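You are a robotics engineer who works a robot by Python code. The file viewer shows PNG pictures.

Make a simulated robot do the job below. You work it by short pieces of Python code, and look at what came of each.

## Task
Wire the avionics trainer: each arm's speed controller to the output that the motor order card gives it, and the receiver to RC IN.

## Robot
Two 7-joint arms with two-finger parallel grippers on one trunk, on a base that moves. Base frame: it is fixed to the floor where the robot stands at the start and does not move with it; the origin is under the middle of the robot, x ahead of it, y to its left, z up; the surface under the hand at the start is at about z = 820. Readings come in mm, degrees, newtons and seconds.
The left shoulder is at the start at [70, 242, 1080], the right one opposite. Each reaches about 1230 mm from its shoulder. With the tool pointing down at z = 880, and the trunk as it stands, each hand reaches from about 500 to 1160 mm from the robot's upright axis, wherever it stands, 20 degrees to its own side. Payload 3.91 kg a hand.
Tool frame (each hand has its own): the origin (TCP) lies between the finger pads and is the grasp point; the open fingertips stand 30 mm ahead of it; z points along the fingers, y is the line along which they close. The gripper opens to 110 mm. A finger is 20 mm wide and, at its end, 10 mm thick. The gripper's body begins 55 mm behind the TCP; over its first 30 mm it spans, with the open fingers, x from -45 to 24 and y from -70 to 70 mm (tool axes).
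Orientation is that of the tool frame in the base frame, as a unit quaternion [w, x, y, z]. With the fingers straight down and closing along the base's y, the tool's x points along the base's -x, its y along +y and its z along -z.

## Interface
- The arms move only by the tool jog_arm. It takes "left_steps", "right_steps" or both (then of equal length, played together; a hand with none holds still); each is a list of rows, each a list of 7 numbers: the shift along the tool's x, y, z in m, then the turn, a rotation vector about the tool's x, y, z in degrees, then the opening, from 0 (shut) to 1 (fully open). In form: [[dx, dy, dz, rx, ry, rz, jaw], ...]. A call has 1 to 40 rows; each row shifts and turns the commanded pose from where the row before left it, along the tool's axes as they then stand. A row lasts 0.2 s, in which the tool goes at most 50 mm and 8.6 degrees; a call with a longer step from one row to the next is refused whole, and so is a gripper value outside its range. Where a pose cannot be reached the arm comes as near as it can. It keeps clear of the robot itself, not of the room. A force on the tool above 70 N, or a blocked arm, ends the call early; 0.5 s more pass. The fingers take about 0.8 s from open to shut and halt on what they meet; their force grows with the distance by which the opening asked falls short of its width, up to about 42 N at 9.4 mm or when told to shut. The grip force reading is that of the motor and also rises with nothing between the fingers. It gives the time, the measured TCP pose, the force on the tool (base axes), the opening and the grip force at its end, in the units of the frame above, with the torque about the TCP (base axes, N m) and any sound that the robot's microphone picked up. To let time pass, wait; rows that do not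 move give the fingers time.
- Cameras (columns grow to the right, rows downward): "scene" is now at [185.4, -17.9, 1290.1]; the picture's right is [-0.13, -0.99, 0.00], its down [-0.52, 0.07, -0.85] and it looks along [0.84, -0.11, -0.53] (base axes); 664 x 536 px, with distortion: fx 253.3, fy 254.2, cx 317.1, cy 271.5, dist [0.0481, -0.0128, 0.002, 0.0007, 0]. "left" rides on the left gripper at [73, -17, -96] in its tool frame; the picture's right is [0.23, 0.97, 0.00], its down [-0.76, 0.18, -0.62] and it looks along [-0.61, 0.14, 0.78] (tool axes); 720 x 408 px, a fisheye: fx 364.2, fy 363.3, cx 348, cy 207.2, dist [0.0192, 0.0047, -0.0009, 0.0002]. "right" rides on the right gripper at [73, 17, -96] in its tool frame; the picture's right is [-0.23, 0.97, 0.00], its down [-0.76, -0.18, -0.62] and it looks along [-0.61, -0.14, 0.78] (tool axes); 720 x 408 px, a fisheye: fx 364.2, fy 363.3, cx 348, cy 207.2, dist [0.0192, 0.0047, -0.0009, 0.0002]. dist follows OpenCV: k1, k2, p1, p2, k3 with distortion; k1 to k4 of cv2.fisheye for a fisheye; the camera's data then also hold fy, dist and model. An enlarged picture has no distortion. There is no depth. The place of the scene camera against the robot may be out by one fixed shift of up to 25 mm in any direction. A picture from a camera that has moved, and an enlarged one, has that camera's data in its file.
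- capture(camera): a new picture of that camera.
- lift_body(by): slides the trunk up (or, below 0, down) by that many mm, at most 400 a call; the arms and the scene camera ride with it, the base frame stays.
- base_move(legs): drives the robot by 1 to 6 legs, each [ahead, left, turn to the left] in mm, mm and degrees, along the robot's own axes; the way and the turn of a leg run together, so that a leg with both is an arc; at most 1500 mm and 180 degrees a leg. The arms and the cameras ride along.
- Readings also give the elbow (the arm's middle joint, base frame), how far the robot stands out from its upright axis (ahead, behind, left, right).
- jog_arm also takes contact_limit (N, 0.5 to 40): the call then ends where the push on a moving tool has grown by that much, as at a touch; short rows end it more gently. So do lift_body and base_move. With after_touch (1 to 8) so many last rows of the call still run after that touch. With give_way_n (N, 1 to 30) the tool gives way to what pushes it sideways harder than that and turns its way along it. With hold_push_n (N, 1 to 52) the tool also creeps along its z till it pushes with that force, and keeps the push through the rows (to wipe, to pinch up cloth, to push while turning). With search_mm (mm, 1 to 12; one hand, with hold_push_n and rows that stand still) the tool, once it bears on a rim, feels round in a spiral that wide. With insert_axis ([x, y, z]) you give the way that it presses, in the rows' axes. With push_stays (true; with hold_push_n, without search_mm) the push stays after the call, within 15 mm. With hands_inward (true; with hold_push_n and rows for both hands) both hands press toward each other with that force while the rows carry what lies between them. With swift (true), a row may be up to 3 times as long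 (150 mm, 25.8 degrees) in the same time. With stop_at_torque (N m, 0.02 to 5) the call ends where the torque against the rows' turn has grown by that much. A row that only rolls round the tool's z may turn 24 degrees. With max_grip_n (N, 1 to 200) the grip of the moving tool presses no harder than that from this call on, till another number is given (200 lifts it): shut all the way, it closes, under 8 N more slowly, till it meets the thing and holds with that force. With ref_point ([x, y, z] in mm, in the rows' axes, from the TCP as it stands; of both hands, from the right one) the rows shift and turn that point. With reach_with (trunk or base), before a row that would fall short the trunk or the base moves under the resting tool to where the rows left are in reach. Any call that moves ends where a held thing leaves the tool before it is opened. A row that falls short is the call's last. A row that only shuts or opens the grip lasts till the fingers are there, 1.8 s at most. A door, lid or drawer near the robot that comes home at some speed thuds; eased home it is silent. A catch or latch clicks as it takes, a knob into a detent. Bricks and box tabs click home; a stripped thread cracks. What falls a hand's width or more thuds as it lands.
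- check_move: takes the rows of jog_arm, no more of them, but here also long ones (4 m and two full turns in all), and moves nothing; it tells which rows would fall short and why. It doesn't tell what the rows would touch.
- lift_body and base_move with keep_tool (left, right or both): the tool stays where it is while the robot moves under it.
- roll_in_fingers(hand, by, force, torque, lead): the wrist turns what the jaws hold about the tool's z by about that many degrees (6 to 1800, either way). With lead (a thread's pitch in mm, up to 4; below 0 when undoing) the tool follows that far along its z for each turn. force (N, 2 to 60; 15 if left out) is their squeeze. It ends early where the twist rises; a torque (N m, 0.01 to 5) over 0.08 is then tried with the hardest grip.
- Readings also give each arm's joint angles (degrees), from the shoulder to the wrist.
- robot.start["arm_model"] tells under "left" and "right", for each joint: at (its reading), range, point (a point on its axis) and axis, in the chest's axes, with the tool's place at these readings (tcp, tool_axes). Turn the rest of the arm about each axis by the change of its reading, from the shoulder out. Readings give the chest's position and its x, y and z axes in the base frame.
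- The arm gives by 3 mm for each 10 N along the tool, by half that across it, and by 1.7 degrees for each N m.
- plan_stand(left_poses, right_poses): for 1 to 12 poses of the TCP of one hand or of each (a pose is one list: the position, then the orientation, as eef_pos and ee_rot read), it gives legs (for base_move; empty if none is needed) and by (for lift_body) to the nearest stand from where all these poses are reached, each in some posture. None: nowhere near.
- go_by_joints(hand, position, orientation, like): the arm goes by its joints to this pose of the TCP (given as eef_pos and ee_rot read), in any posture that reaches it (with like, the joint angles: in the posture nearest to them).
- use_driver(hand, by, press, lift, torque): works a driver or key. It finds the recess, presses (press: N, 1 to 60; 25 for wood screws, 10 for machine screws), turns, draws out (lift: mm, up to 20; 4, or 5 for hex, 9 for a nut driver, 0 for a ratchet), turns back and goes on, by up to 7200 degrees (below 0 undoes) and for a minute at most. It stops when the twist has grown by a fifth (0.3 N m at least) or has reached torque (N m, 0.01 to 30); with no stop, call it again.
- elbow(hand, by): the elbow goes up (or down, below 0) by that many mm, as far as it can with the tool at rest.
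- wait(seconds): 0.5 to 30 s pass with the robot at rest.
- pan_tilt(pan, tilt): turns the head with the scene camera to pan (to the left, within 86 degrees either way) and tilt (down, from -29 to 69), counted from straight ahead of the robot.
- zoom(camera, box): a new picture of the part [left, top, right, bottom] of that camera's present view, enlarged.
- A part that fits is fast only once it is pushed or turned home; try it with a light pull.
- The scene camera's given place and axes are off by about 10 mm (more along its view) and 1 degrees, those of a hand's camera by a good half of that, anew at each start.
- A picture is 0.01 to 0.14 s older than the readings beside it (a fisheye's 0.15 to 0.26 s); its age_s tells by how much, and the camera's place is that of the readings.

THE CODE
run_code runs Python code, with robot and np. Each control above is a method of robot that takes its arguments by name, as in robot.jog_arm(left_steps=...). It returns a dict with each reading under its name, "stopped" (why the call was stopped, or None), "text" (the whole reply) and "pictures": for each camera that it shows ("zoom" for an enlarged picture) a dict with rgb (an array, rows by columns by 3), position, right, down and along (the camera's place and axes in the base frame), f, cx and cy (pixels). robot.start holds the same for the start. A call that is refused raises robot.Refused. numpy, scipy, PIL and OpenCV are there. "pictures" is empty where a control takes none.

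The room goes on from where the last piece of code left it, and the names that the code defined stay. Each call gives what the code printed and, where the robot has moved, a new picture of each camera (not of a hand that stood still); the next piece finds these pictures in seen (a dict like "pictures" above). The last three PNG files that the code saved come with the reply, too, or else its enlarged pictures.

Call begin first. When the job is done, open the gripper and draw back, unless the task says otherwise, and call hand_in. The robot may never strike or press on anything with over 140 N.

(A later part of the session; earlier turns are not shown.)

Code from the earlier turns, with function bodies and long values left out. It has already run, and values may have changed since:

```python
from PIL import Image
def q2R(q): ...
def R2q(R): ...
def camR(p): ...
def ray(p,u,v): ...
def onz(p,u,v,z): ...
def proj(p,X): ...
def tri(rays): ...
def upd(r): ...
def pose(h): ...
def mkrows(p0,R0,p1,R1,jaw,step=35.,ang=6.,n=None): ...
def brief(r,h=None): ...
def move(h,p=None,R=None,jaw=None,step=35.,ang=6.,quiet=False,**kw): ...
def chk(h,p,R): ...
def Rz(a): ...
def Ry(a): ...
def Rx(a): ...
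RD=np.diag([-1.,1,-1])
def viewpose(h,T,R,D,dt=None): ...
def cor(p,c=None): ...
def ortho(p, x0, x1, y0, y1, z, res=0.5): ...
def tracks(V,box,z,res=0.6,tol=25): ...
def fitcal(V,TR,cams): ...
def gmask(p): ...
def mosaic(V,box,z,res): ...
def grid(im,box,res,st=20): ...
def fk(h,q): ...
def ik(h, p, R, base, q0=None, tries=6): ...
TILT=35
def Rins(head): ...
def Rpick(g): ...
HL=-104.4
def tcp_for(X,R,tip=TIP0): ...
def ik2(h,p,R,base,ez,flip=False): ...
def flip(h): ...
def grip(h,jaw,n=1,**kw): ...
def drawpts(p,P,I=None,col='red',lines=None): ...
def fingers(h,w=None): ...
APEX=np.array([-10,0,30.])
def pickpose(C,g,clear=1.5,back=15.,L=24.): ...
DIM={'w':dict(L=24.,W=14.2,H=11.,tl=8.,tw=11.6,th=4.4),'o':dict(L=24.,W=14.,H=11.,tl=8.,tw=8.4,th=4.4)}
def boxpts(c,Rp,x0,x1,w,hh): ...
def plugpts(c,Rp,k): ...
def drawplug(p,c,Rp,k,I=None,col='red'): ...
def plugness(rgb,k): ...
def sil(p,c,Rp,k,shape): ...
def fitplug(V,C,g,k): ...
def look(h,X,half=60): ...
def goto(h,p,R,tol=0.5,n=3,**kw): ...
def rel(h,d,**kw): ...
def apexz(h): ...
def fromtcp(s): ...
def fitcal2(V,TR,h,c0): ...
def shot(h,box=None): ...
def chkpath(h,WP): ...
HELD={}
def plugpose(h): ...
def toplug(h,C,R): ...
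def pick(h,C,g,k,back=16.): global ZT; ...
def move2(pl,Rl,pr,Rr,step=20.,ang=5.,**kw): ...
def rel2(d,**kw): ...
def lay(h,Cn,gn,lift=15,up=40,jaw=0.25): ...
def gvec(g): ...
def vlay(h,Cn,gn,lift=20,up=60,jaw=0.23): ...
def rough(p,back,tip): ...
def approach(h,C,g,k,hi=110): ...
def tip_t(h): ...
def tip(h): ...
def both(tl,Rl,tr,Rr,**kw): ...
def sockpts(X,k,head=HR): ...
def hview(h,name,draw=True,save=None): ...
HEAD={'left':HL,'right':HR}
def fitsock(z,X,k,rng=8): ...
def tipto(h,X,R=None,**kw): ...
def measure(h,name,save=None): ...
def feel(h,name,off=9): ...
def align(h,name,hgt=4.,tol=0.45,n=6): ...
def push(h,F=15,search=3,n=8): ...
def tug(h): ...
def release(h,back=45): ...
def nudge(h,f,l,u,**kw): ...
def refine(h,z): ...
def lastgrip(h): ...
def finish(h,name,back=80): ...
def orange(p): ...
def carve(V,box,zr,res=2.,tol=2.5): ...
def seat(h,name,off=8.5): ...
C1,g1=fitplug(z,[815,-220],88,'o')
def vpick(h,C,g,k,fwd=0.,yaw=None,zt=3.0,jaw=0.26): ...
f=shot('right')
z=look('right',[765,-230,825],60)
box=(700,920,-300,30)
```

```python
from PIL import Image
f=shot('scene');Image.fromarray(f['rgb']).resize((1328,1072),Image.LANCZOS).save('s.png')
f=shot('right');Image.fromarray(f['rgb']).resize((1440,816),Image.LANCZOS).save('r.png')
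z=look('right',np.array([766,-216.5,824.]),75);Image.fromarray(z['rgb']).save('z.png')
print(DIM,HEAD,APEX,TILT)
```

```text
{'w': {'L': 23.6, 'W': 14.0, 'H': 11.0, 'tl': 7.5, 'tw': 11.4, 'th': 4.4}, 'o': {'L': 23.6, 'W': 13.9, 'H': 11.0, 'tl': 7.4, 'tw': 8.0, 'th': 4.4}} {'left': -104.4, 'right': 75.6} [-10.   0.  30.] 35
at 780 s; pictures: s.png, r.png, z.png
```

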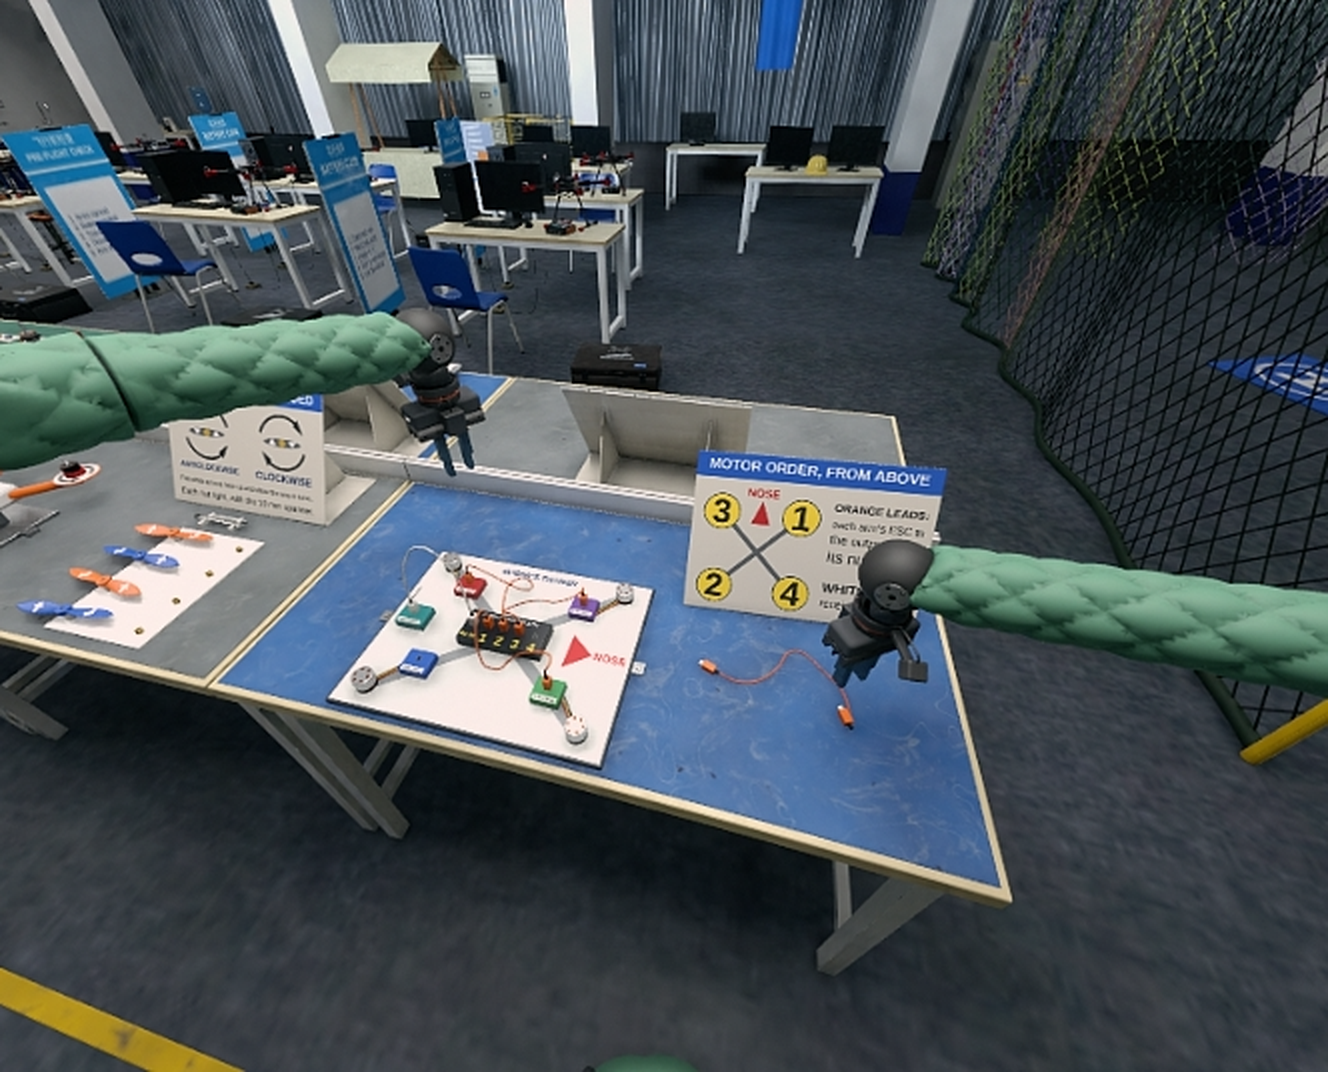

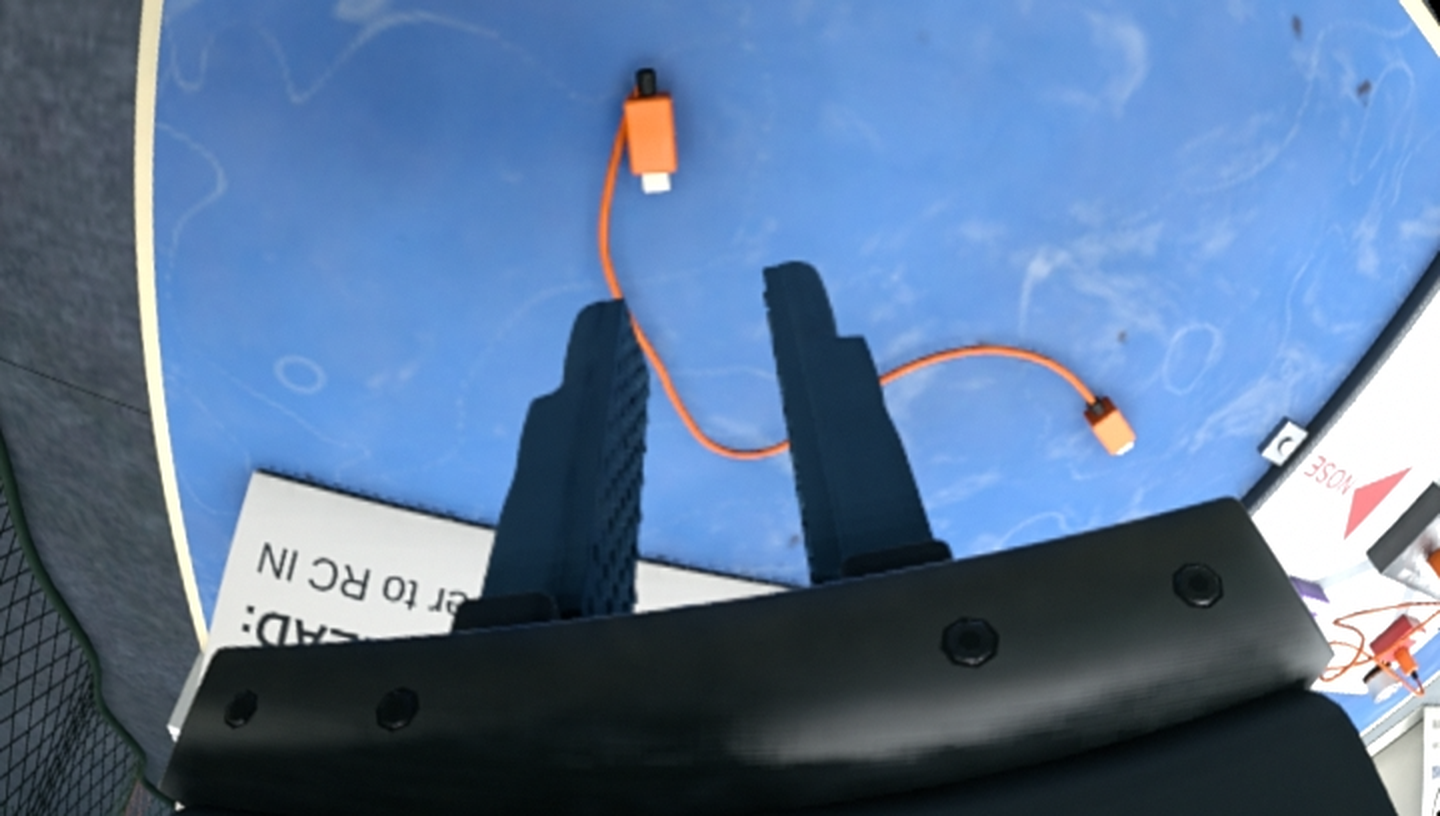

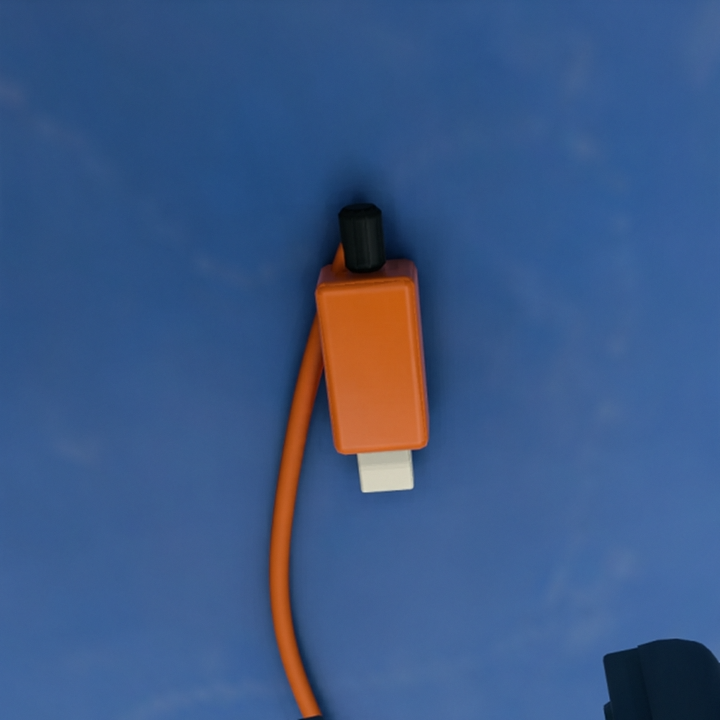

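```python
C2,g2=fitplug(z,np.array([766,-216.5,825.5]),9,'o')
ok=vpick('right',C2,g2,'o',fwd=2.,yaw=g2,zt=5.5,jaw=0.26)
print(ok)
z=look('right',C2,75);Image.fromarray(z['rgb']).save('z.png')
```

```text
plug [ 764.82 -216.06   10.83] fill 0.938
right pos [ 768.3 -214.1  872.1] F [0.  0.1 0. ] T [0.01 0.01 0.03] w 28.7 g 0.2 J [ 56.  62. -90. 114.  61. -70.  47.] elb [ 480. -588. 1257.]
   err [1.51 1.58 0.1 ] [ 0.12 -0.1   0.3 ]
plug [ 766.6  -215.67   10.76] fill 0.9
right pos [ 766.5 -216.1  856.8] F [-0.2 -0.6 -0.4] T [-0.01 -0.02  0.04] w 28.7 g 0.0 J [ 55.  61. -90. 113.  60. -69.  47.] elb [ 481. -588. 1249.]
   err [-2.07 -0.81  1.3 ] [ 0.12 -0.1  -0.09]
right pos [ 766.5 -216.   856.7] F [ 0.7  0.1 -0.2] T [ 0.    0.01 -0.01] w 12.8 g 42.0 J [ 55.  61. -90. 113.  60. -69.  47.] elb [ 481. -584. 1250.]
True
at 785 s; pictures: scene, right, v.png, z.png
```

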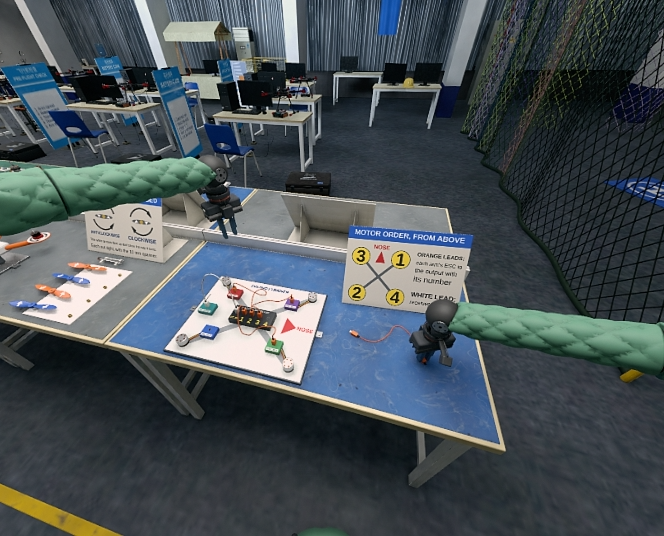

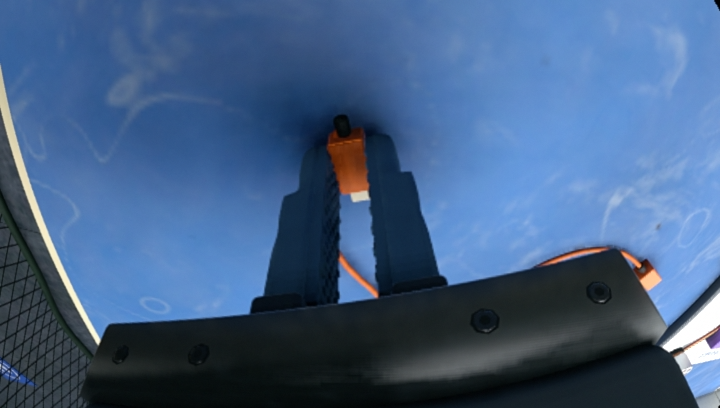

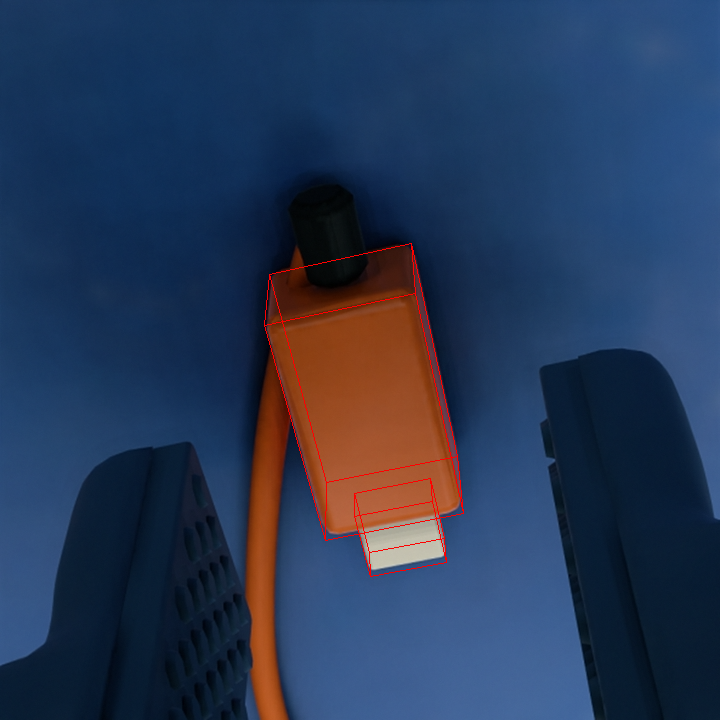

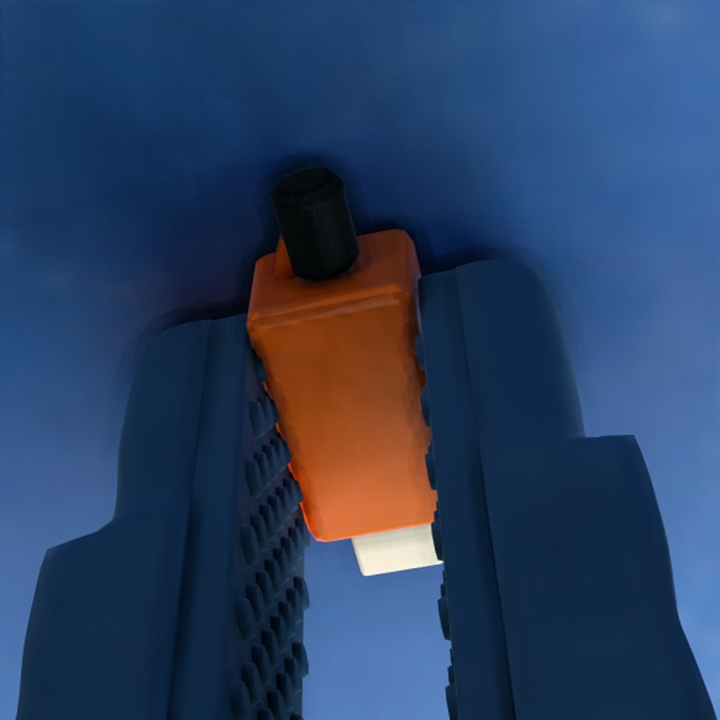

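```python
rel('right',[0,0,25],step=8)
p,R=pose('right')
print(chkpath('right',[([750,-170,885],Rz(45)@RD),([735,-90,885],Rz(70)@RD),([740,0,880],Rz(70)@RD)]))
move('right',[750,-170,885],Rz(45)@RD,step=12,ang=5)
move('right',[735,-100,885],Rz(70)@RD,step=12,ang=5)
f=shot('scene',[290,290,490,410]);Image.fromarray(f['rgb']).save('s.png')
```

```text
right pos [ 766.5 -214.7  881.4] F [ 0.7 -0.1 -0.5] T [0.03 0.01 0.01] w 12.8 g 42.0 J [ 56.  62. -89. 115.  62. -71.  47.] elb [ 478. -591. 1257.]
   err [ 0.   1.3 -0.3] [0. 0. 0.]
(7, 'every row is in reach')
right pos [ 751.3 -172.2  884.5] F [-0.1  0.2 -0.1] T [-0.01 -0.03  0.06] w 12.8 g 42.5 J [ 59.  60. -93. 118.  60. -71.  19.] elb [ 503. -574. 1256.]
   err [ 1.3 -2.2 -0.5] [ 0.04 -0.11 -0.08]
right pos [734.3 -98.6 884.1] F [ 0.1 -0.3  0.3] T [-0.03 -0.03  0.  ] w 12.8 g 41.7 J [ 61.  53. -97. 120.  58. -73.   2.] elb [ 549. -543. 1244.]
   err [-0.7  1.4 -0.9] [ 0.29 -0.22  0.05]
at 791 s; pictures: scene, right, s.png
```

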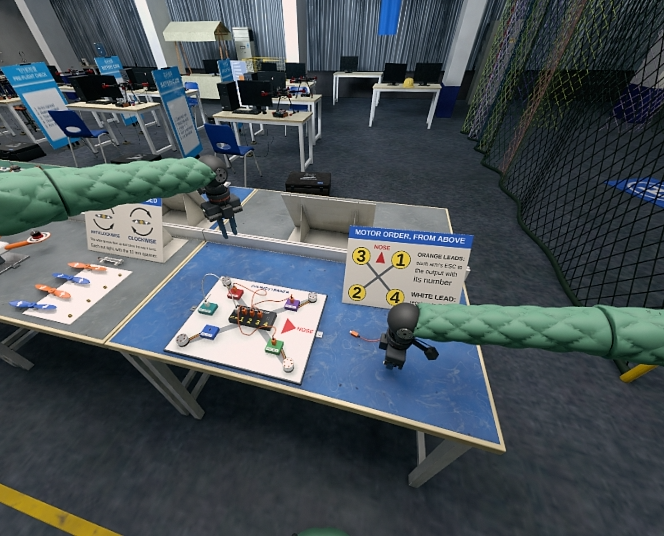

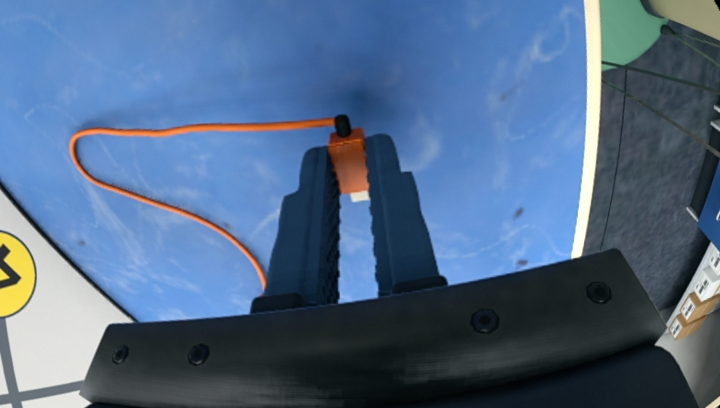

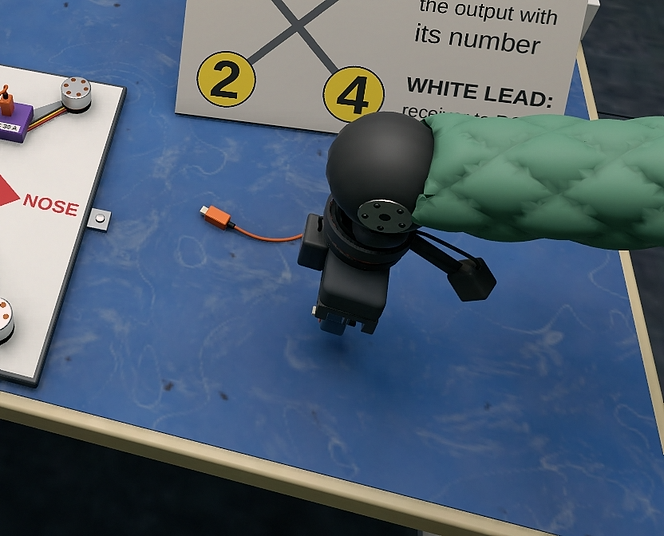

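```python
move('right',[738,-10,880],Rz(68)@RD,step=12,ang=5)
vlay('right',[740,5],68,lift=20,up=80)
z=look('right',np.array([740,5,825.5]),75);C2,g2=fitplug(z,np.array([740,5,825.5]),68,'o');drawplug(z,C2,Rz(g2),'o').save('z.png')
```

```text
right pos [740.1 -10.4 879. ] F [-0.1 -0.3 -0.6] T [ 0.   -0.01 -0.03] w 12.8 g 42.3 J [ 60.  44. -96. 117.  58. -77.  10.] elb [ 602. -477. 1208.]
   err [ 2.1 -0.4 -1. ] [ 0.06 -0.09  0.08]
right pos [738.1   5.4 878.1] F [-0.2 -0.7 -0.2] T [-0.02  0.01  0.02] w 12.8 g 41.7 J [ 60.  42. -96. 117.  57. -78.  12.] elb [ 609. -464. 1202.]
   err [-1.67  0.48  1.4 ] [-0.22  0.34 -0.38]
right pos [738.7   3.7 856.7] F [ 0.  -1.4  2.1] T [-0.02 -0.01  0.  ] w 12.8 g 42.1 J [ 59.  42. -97. 115.  55. -76.  11.] elb [ 608. -459. 1193.]
STOPPED stopped in row 8 (right hand): the force on the tool changed by as much as was asked; the commanded pose now lies on the row's line, as far along as the tool got
   err [-1.1  0.9  3.8] [0. 0. 0.]
right pos [738.    4.1 936.1] F [0.  0.1 0.5] T [0.02 0.01 0.01] w 25.6 g 0.1 J [ 63.  44. -94. 121.  60. -82.  13.] elb [ 613. -478. 1222.]
   err [-0.7 -0.1  0.7] [0. 0. 0.]
plug [739.09   0.21  35.55] fill 0.938
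at 799 s; pictures: scene, right, z.png
```

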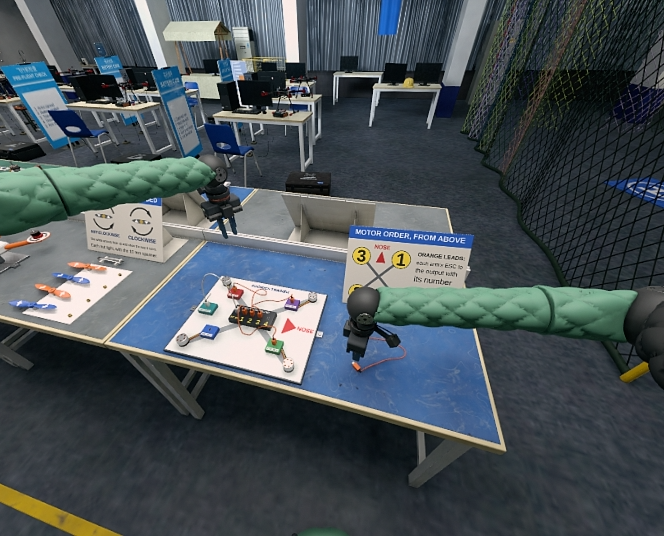

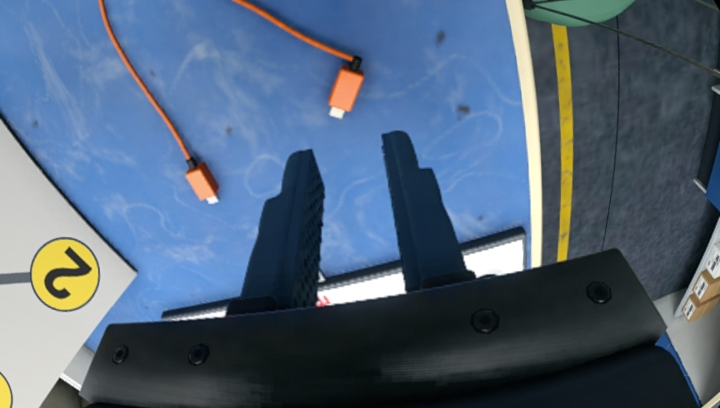

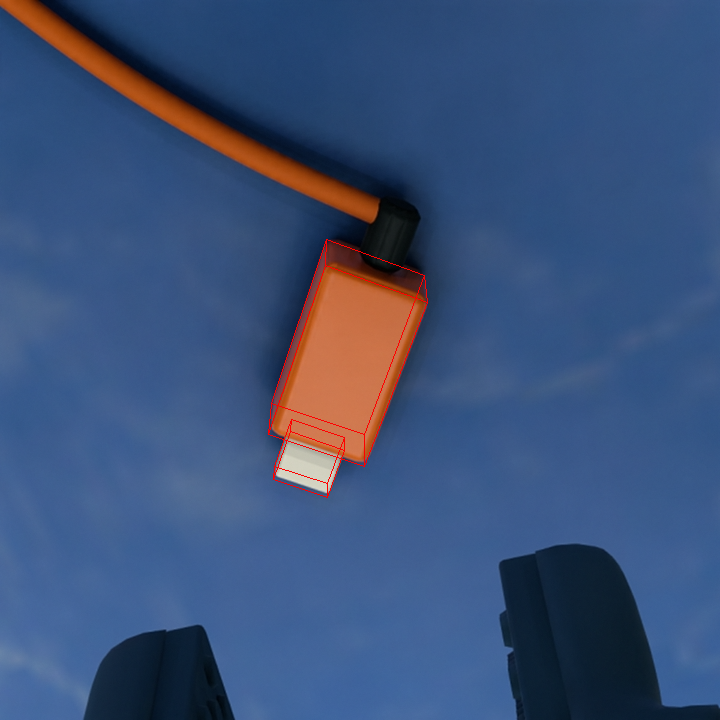

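```python
z=look('right',np.array([862,-4,825.5]),60);C1,g1=fitplug(z,np.array([862,-4,825.5]),55,'o');drawplug(z,C1,Rz(g1),'o').save('z.png')
pp,Rp=pickpose(C2,g2)
print(chkpath('left',[([760,400,1160],Rz(-125)@Ry(-10)@RD),([760,100,1080],Rz(-135)@Ry(20)@RD),(pp+[0,0,110],Rp),(pp,Rp),(pp+[0,0,25],Rp),([665,50,890],Rz(-110)@Ry(-20)@RD)]))
print(chkpath('right',[([700,-200,1040],Rz(68)@RD),([660,-400,1080],Rz(130)@RD),([620,-450,1080],Rz(200)@RD)]))
```

```text
plug [861.39  -5.    71.08] fill 0.921
(20, 'left hand would fall short: row 8, 9, 10, 11, 12, 13, 14, 15, 16, 17, 18, 19, 20 (row 8: the arm would meet the other arm; short by 6.0 mm and 1.0 degrees; another posture of the arm reaches the last pose; with reach_with the robot looks for a place from which the rows are in reach)')
(13, 'every row is in reach')
at 799 s; pictures: scene, z.png
```

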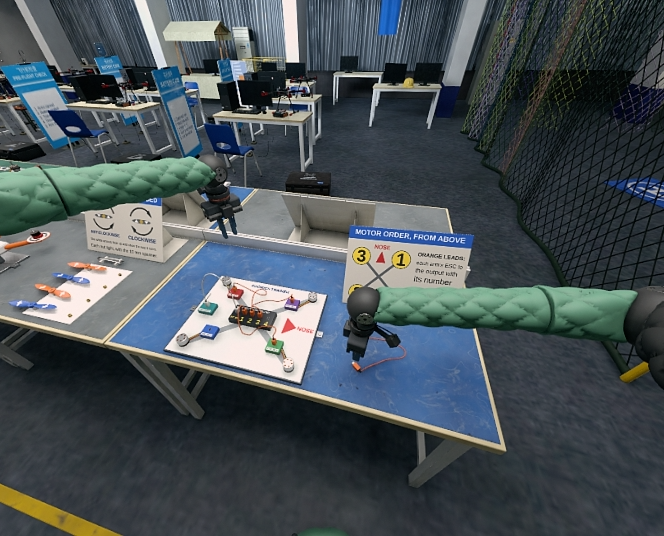

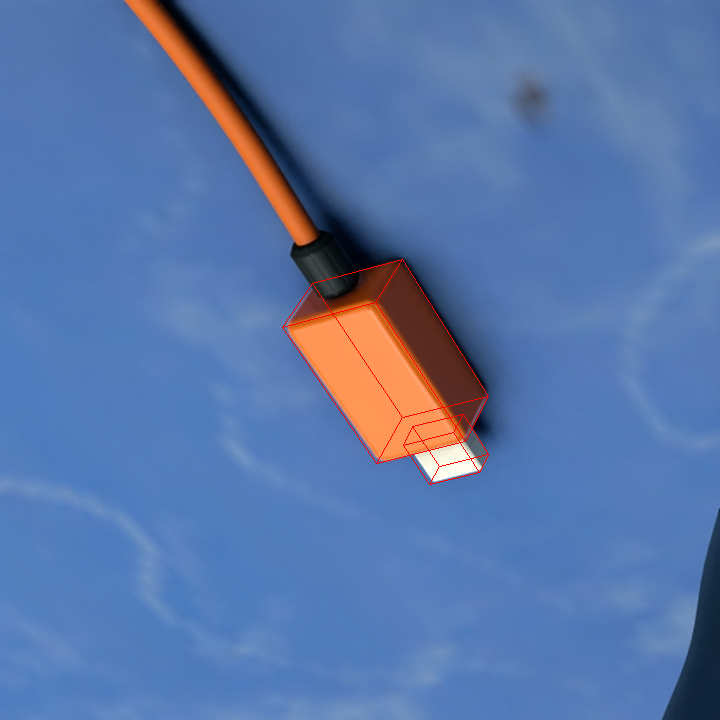

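```python
move('right',[700,-200,1040],Rz(68)@RD,quiet=True)
move('right',[660,-400,1080],Rz(130)@RD,quiet=True)
move('right',[620,-450,1080],Rz(200)@RD)
move('left',[760,400,1160],Rz(-105)@Ry(-10)@RD)
r=upd(robot.elbow(hand='left',by=80));brief(r,'left')
pp,Rp=pickpose(C1,g1)
print(chkpath('left',[([800,100,1080],Rz(-107)@Ry(20)@RD),(pp+[0,0,110],Rp),(pp,Rp),(pp+[0,0,25],Rp),([855,60,920],Rz(-106)@Ry(10)@RD),([860,150,960],Rins(HL))]))
```

```text
right pos [ 618.5 -450.7 1079.5] F [ 0.6  0.4 -0.2] T [0.   0.02 0.  ] w 25.6 g 0.0 J [  65.  100.  -86.  130.   80.  -71. -168.] elb [ 195. -670. 1438.]
   err [-1.5 -0.7 -0.5] [ 0.21  0.15 -0.08]
left pos [ 758.4  402.9 1157.7] F [0.6 0.6 0.6] T [-0.01  0.    0.01] w 23.7 g 0.2 J [ 91.  68. -98. 127.  92. -76. -47.] elb [ 473.  842. 1404.]
   err [-1.6  2.9 -2.3] [-0.1  -0.25 -0.15]
left pos [ 758.5  402.9 1157.5] F [ 0.6 -0.4  0.2] T [ 0.    0.   -0.01] w 23.7 g 0.0 J [ 110.   65. -121.  127.   96.  -67.  -48.] elb [ 485.  831. 1482.]
(18, 'every row is in reach')
at 813 s; pictures: scene, right, left
```

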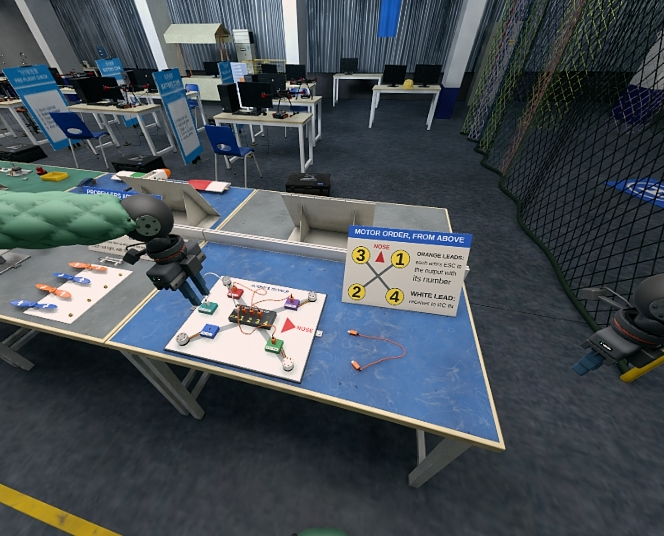

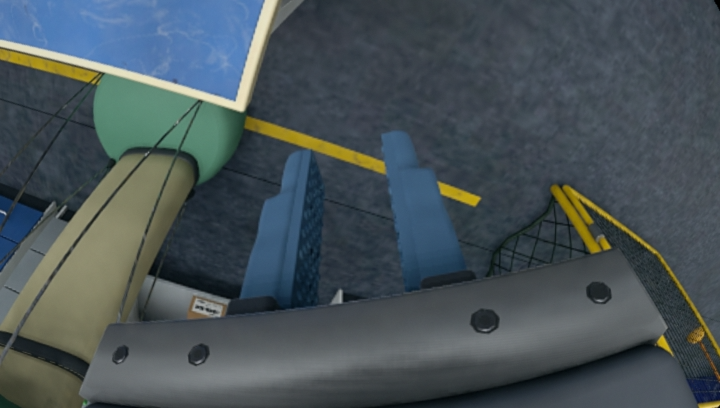

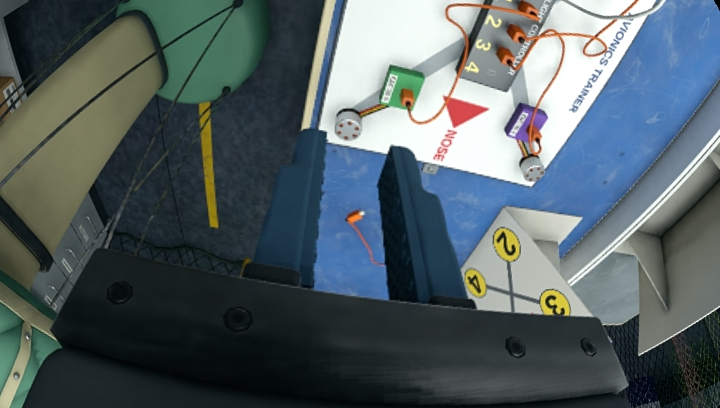

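```python
move('left',[800,100,1080],Rz(-107)@Ry(20)@RD)
C1,g1=approach('left',C1,g1,'o')
```

```text
left pos [ 804.    96.9 1079.1] F [-1.5  0.2 -0.6] T [0.02 0.02 0.02] w 23.7 g 0.0 J [ 102.   16. -120.  113.   86.  -80.  -13.] elb [ 756.  480. 1505.]
   err [ 4.  -3.1 -0.9] [ 0.04  0.14 -0.23]
every row is in reach
left pos [852.5 -25.2 884.1] F [ 0.8 -0.3  1.1] T [0.01 0.01 0.03] w 29.7 g 0.1 J [  83.  -12. -132.   76.   76. -102.  -15.] elb [ 756.  215. 1323.]
   err [-1.81  0.46  2.2 ] [-0.07 -0.19 -0.08]
plug [860.28  -7.79  71.26] fill 0.941
at 819 s; pictures: scene, left, z.png
```

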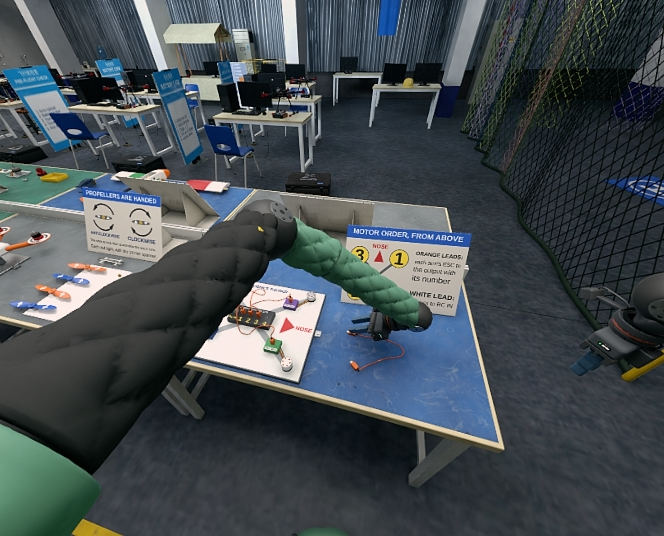

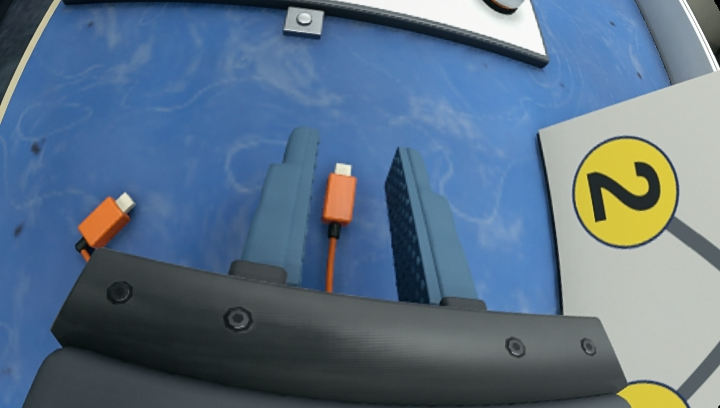

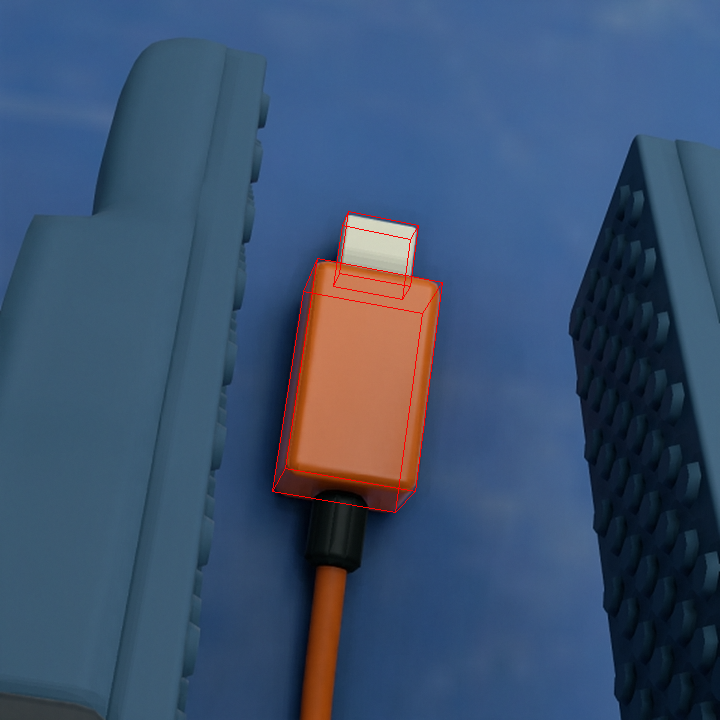

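```python
ok=pick('left',C1,g1,'o');print(ok)
if ok: refine('left',lastgrip('left'))
```

```text
left pos [854.6 -29.1 848.9] F [ 0.4  0.1 -0.7] T [0.01 0.   0.02] w 29.7 g 0.0 J [  78.  -12. -130.   71.   72. -103.  -16.] elb [ 744.  213. 1279.]
   err [ 1.65  0.32 -3.  ] [-0.    0.41  0.33]
plug [860.5   -7.62  70.77] fill 0.895
left pos [851.5 -30.  845.1] F [ 0.6  0.3 -1. ] T [-0.01 -0.04 -0.01] w 29.7 g 0.0 J [  78.  -12. -131.   71.   71. -103.  -16.] elb [ 742.  214. 1278.]
STOPPED stopped in row 11 (left hand): the force on the tool changed by as much as was asked; the commanded pose now lies on the row's line, as far along as the tool got
   err [ 0.  -1.1  1.6] [-0.11 -0.02 -0.1 ]
touch apex z 819.7405721979064
plug [859.83  -6.8   70.98] fill 0.886
  trim [0.99 1.5  1.17] 0.48
plug [861.15  -5.77  71.22] fill 0.917
  trim [ 1.1   0.2  -0.23] 0.28
left pos [852.8 -27.7 847.1] F [-0.1 -0.1  0.7] T [ 0.01 -0.03 -0.02] w 12.7 g 41.7 J [  78.  -12. -130.   71.   72. -103.  -16.] elb [ 745.  213. 1282.]
in hand [-4.17  0.94 31.38] front gap 4.811045481201173 apex clear 1.9060610336613308
True
left refine [-0.85  0.03]
at 826 s; pictures: scene, left, left_grip.png
```

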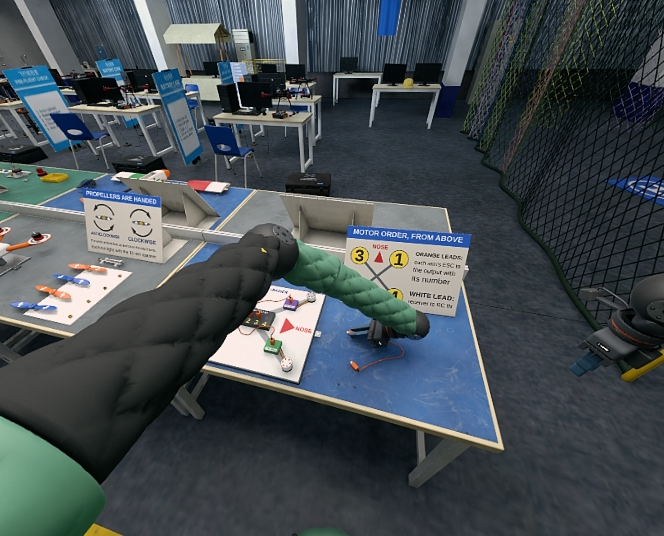

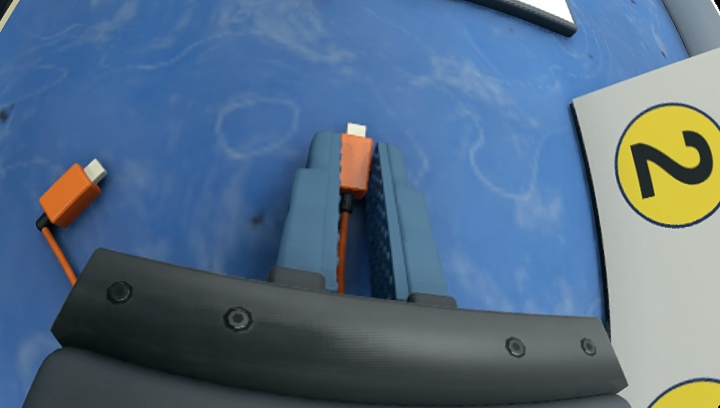

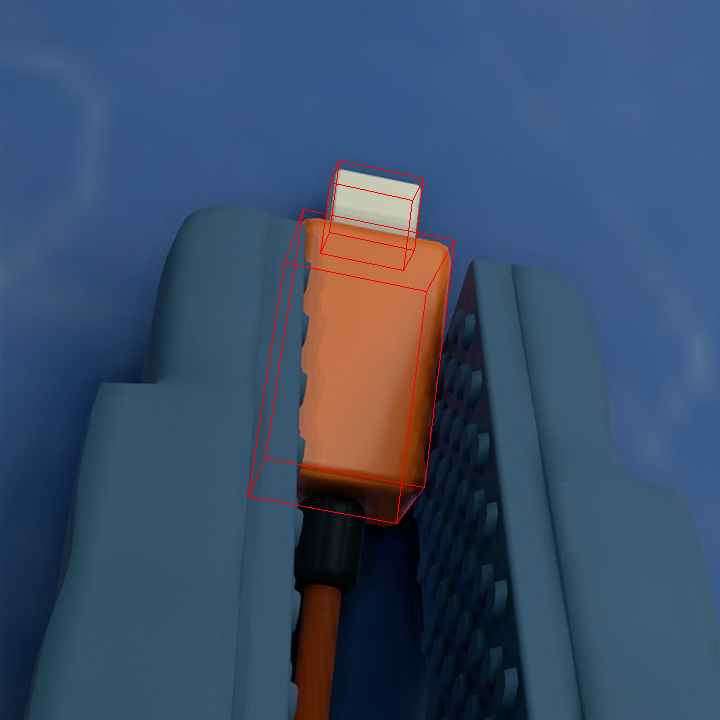

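```python
rel('left',[0,0,25],step=8,quiet=True)
tipto('left',[870,40,880],Rz(-107)@Ry(20)@RD,step=15,ang=5)
r=tipto('left',[865,90,915],Rz(-105)@Ry(-25)@RD,step=15,ang=5);brief(r,'left')
f=shot('scene',[270,290,470,410]);Image.fromarray(f['rgb']).save('s.png')
```

```text
left pos [870.  103.1 960.5] F [ 0.5 -0.2 -0.5] T [0.01 0.01 0.01] w 12.7 g 41.8 J [  74.   33. -100.  100.   90.  -54.  -42.] elb [ 690.  623. 1278.]
at 831 s; pictures: scene, left, s.png
```

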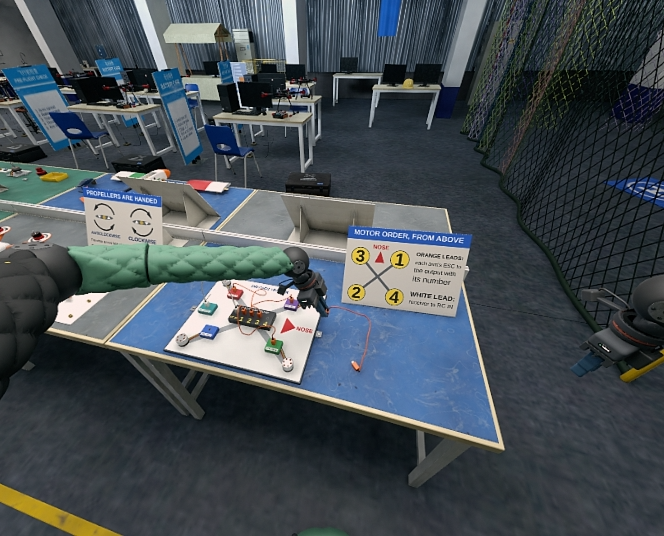

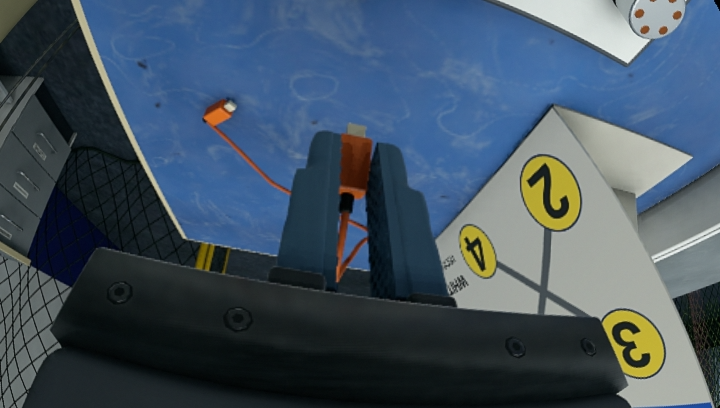

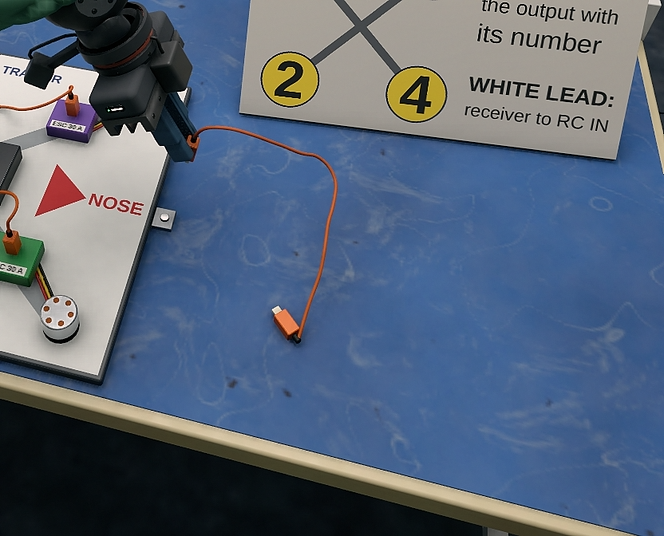

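```python
r=tipto('left',[830,-10,880],Rz(-105)@Ry(-25)@RD,step=12,ang=5);brief(r,'left')
f=shot('scene',[270,290,470,410]);Image.fromarray(f['rgb']).save('s.png')
```

```text
left pos [833.    2.6 923.1] F [ 0.6  0.1 -0.6] T [-0.02  0.    0.  ] w 12.7 g 41.9 J [  72.   24. -102.   99.   84.  -52.  -33.] elb [ 718.  542. 1254.]
at 834 s; pictures: scene, left, s.png
```

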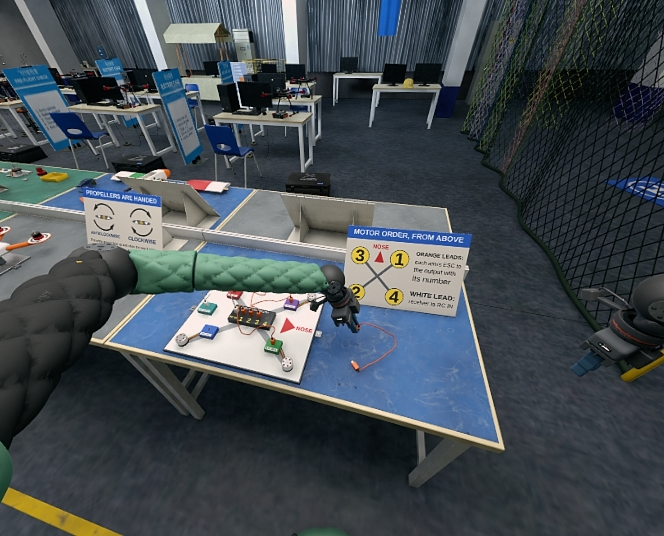

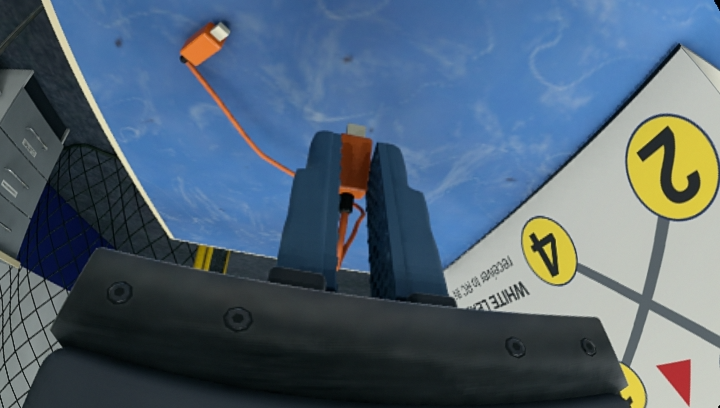

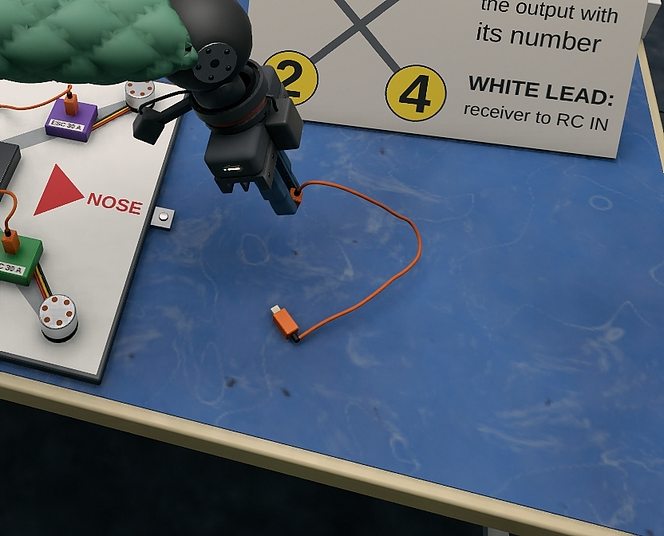

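```python
r=tipto('left',[840,-30,880],Rz(-105)@Ry(-28)@RD,step=12,ang=5);brief(r,'left')
z=look('left',C2,60);C2,g2=fitplug(z,C2,g2,'o')
pp,Rp=pickpose(C2,g2)
print(chkpath('right',[([700,-240,1040],Rz(205)@Ry(20)@RD),(pp+[-20,-80,130],Rp),(pp+[0,0,70],Rp),(pp,Rp)]))
```

```text
left pos [844.5 -13.4 922.7] F [-0.4 -0.2 -1.7] T [0.06 0.   0.01] w 12.7 g 42.0 J [  71.   23. -100.   96.   86.  -50.  -35.] elb [ 718.  538. 1241.]
plug [739.41  -2.79  30.3 ] fill 0.954
(9, 'every row is in reach')
at 835 s; pictures: scene, left, 1051_zoom.png
```

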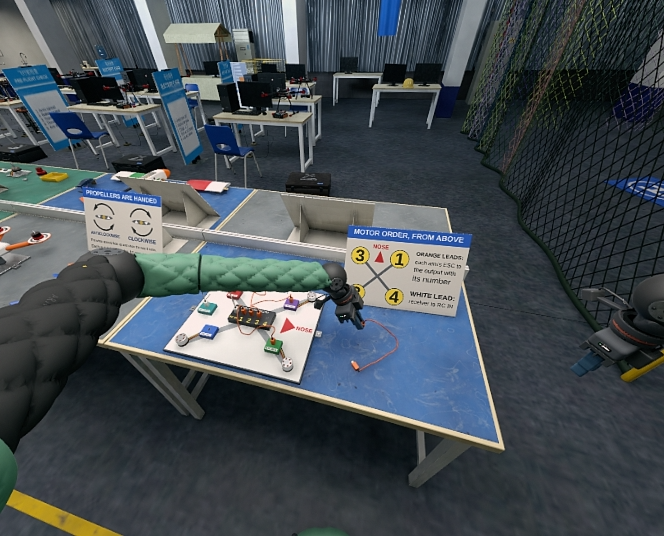

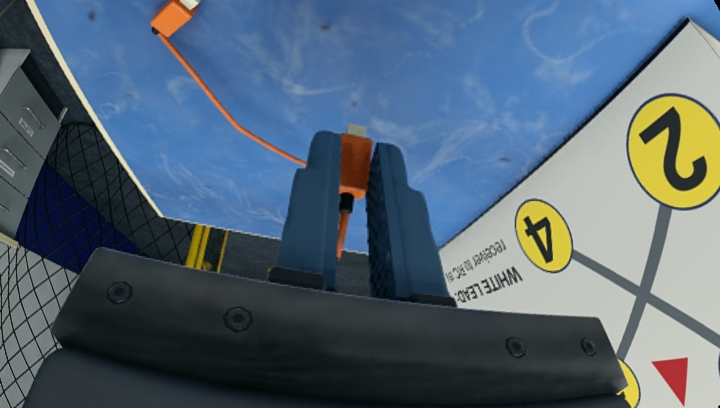

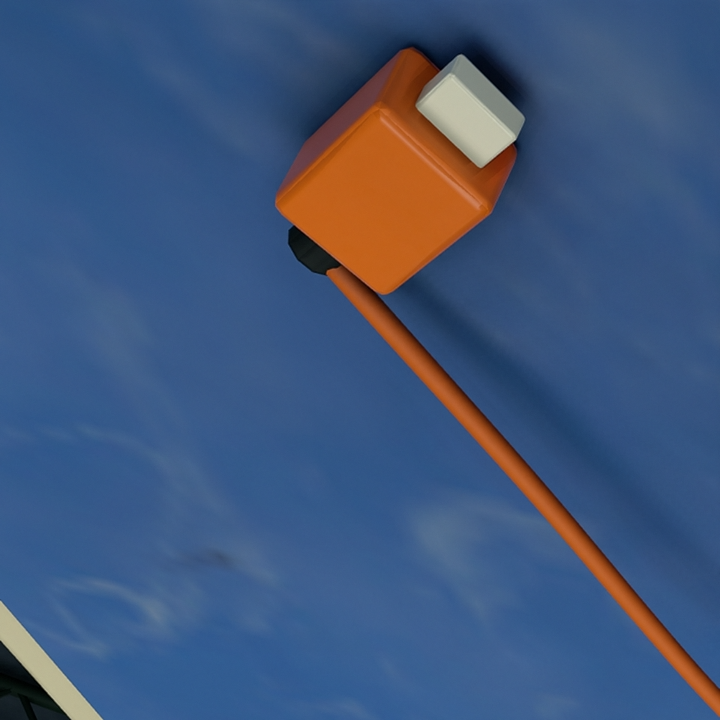

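```python
move('right',[700,-240,1040],Rz(205)@Ry(20)@RD,quiet=True)
move('right',pp+[-20,-80,130],Rp)
C2,g2=approach('right',C2,g2,'o',hi=70)
```

```text
right pos [700.7 -93.6 978. ] F [ 0.3 -0.2 -0.5] T [-0.05 -0.01  0.03] w 25.6 g 0.1 J [  41.   69.  -86.  137.   -8.  -43. -107.] elb [ 398. -619. 1241.]
   err [0.14 0.21 1.1 ] [0.31 0.09 0.48]
every row is in reach
right pos [720.4 -13.3 882.2] F [-0.1 -0.1  0.2] T [ 0.    0.01 -0.05] w 29.8 g 0.0 J [  36.   55.  -87.  126.  -16.  -47. -104.] elb [ 446. -549. 1142.]
   err [-0.16  0.51  0.3 ] [ 0.03 -0.4  -0.28]
plug [740.57  -1.02  29.11] fill 0.953
at 841 s; pictures: scene, right, z.png
```

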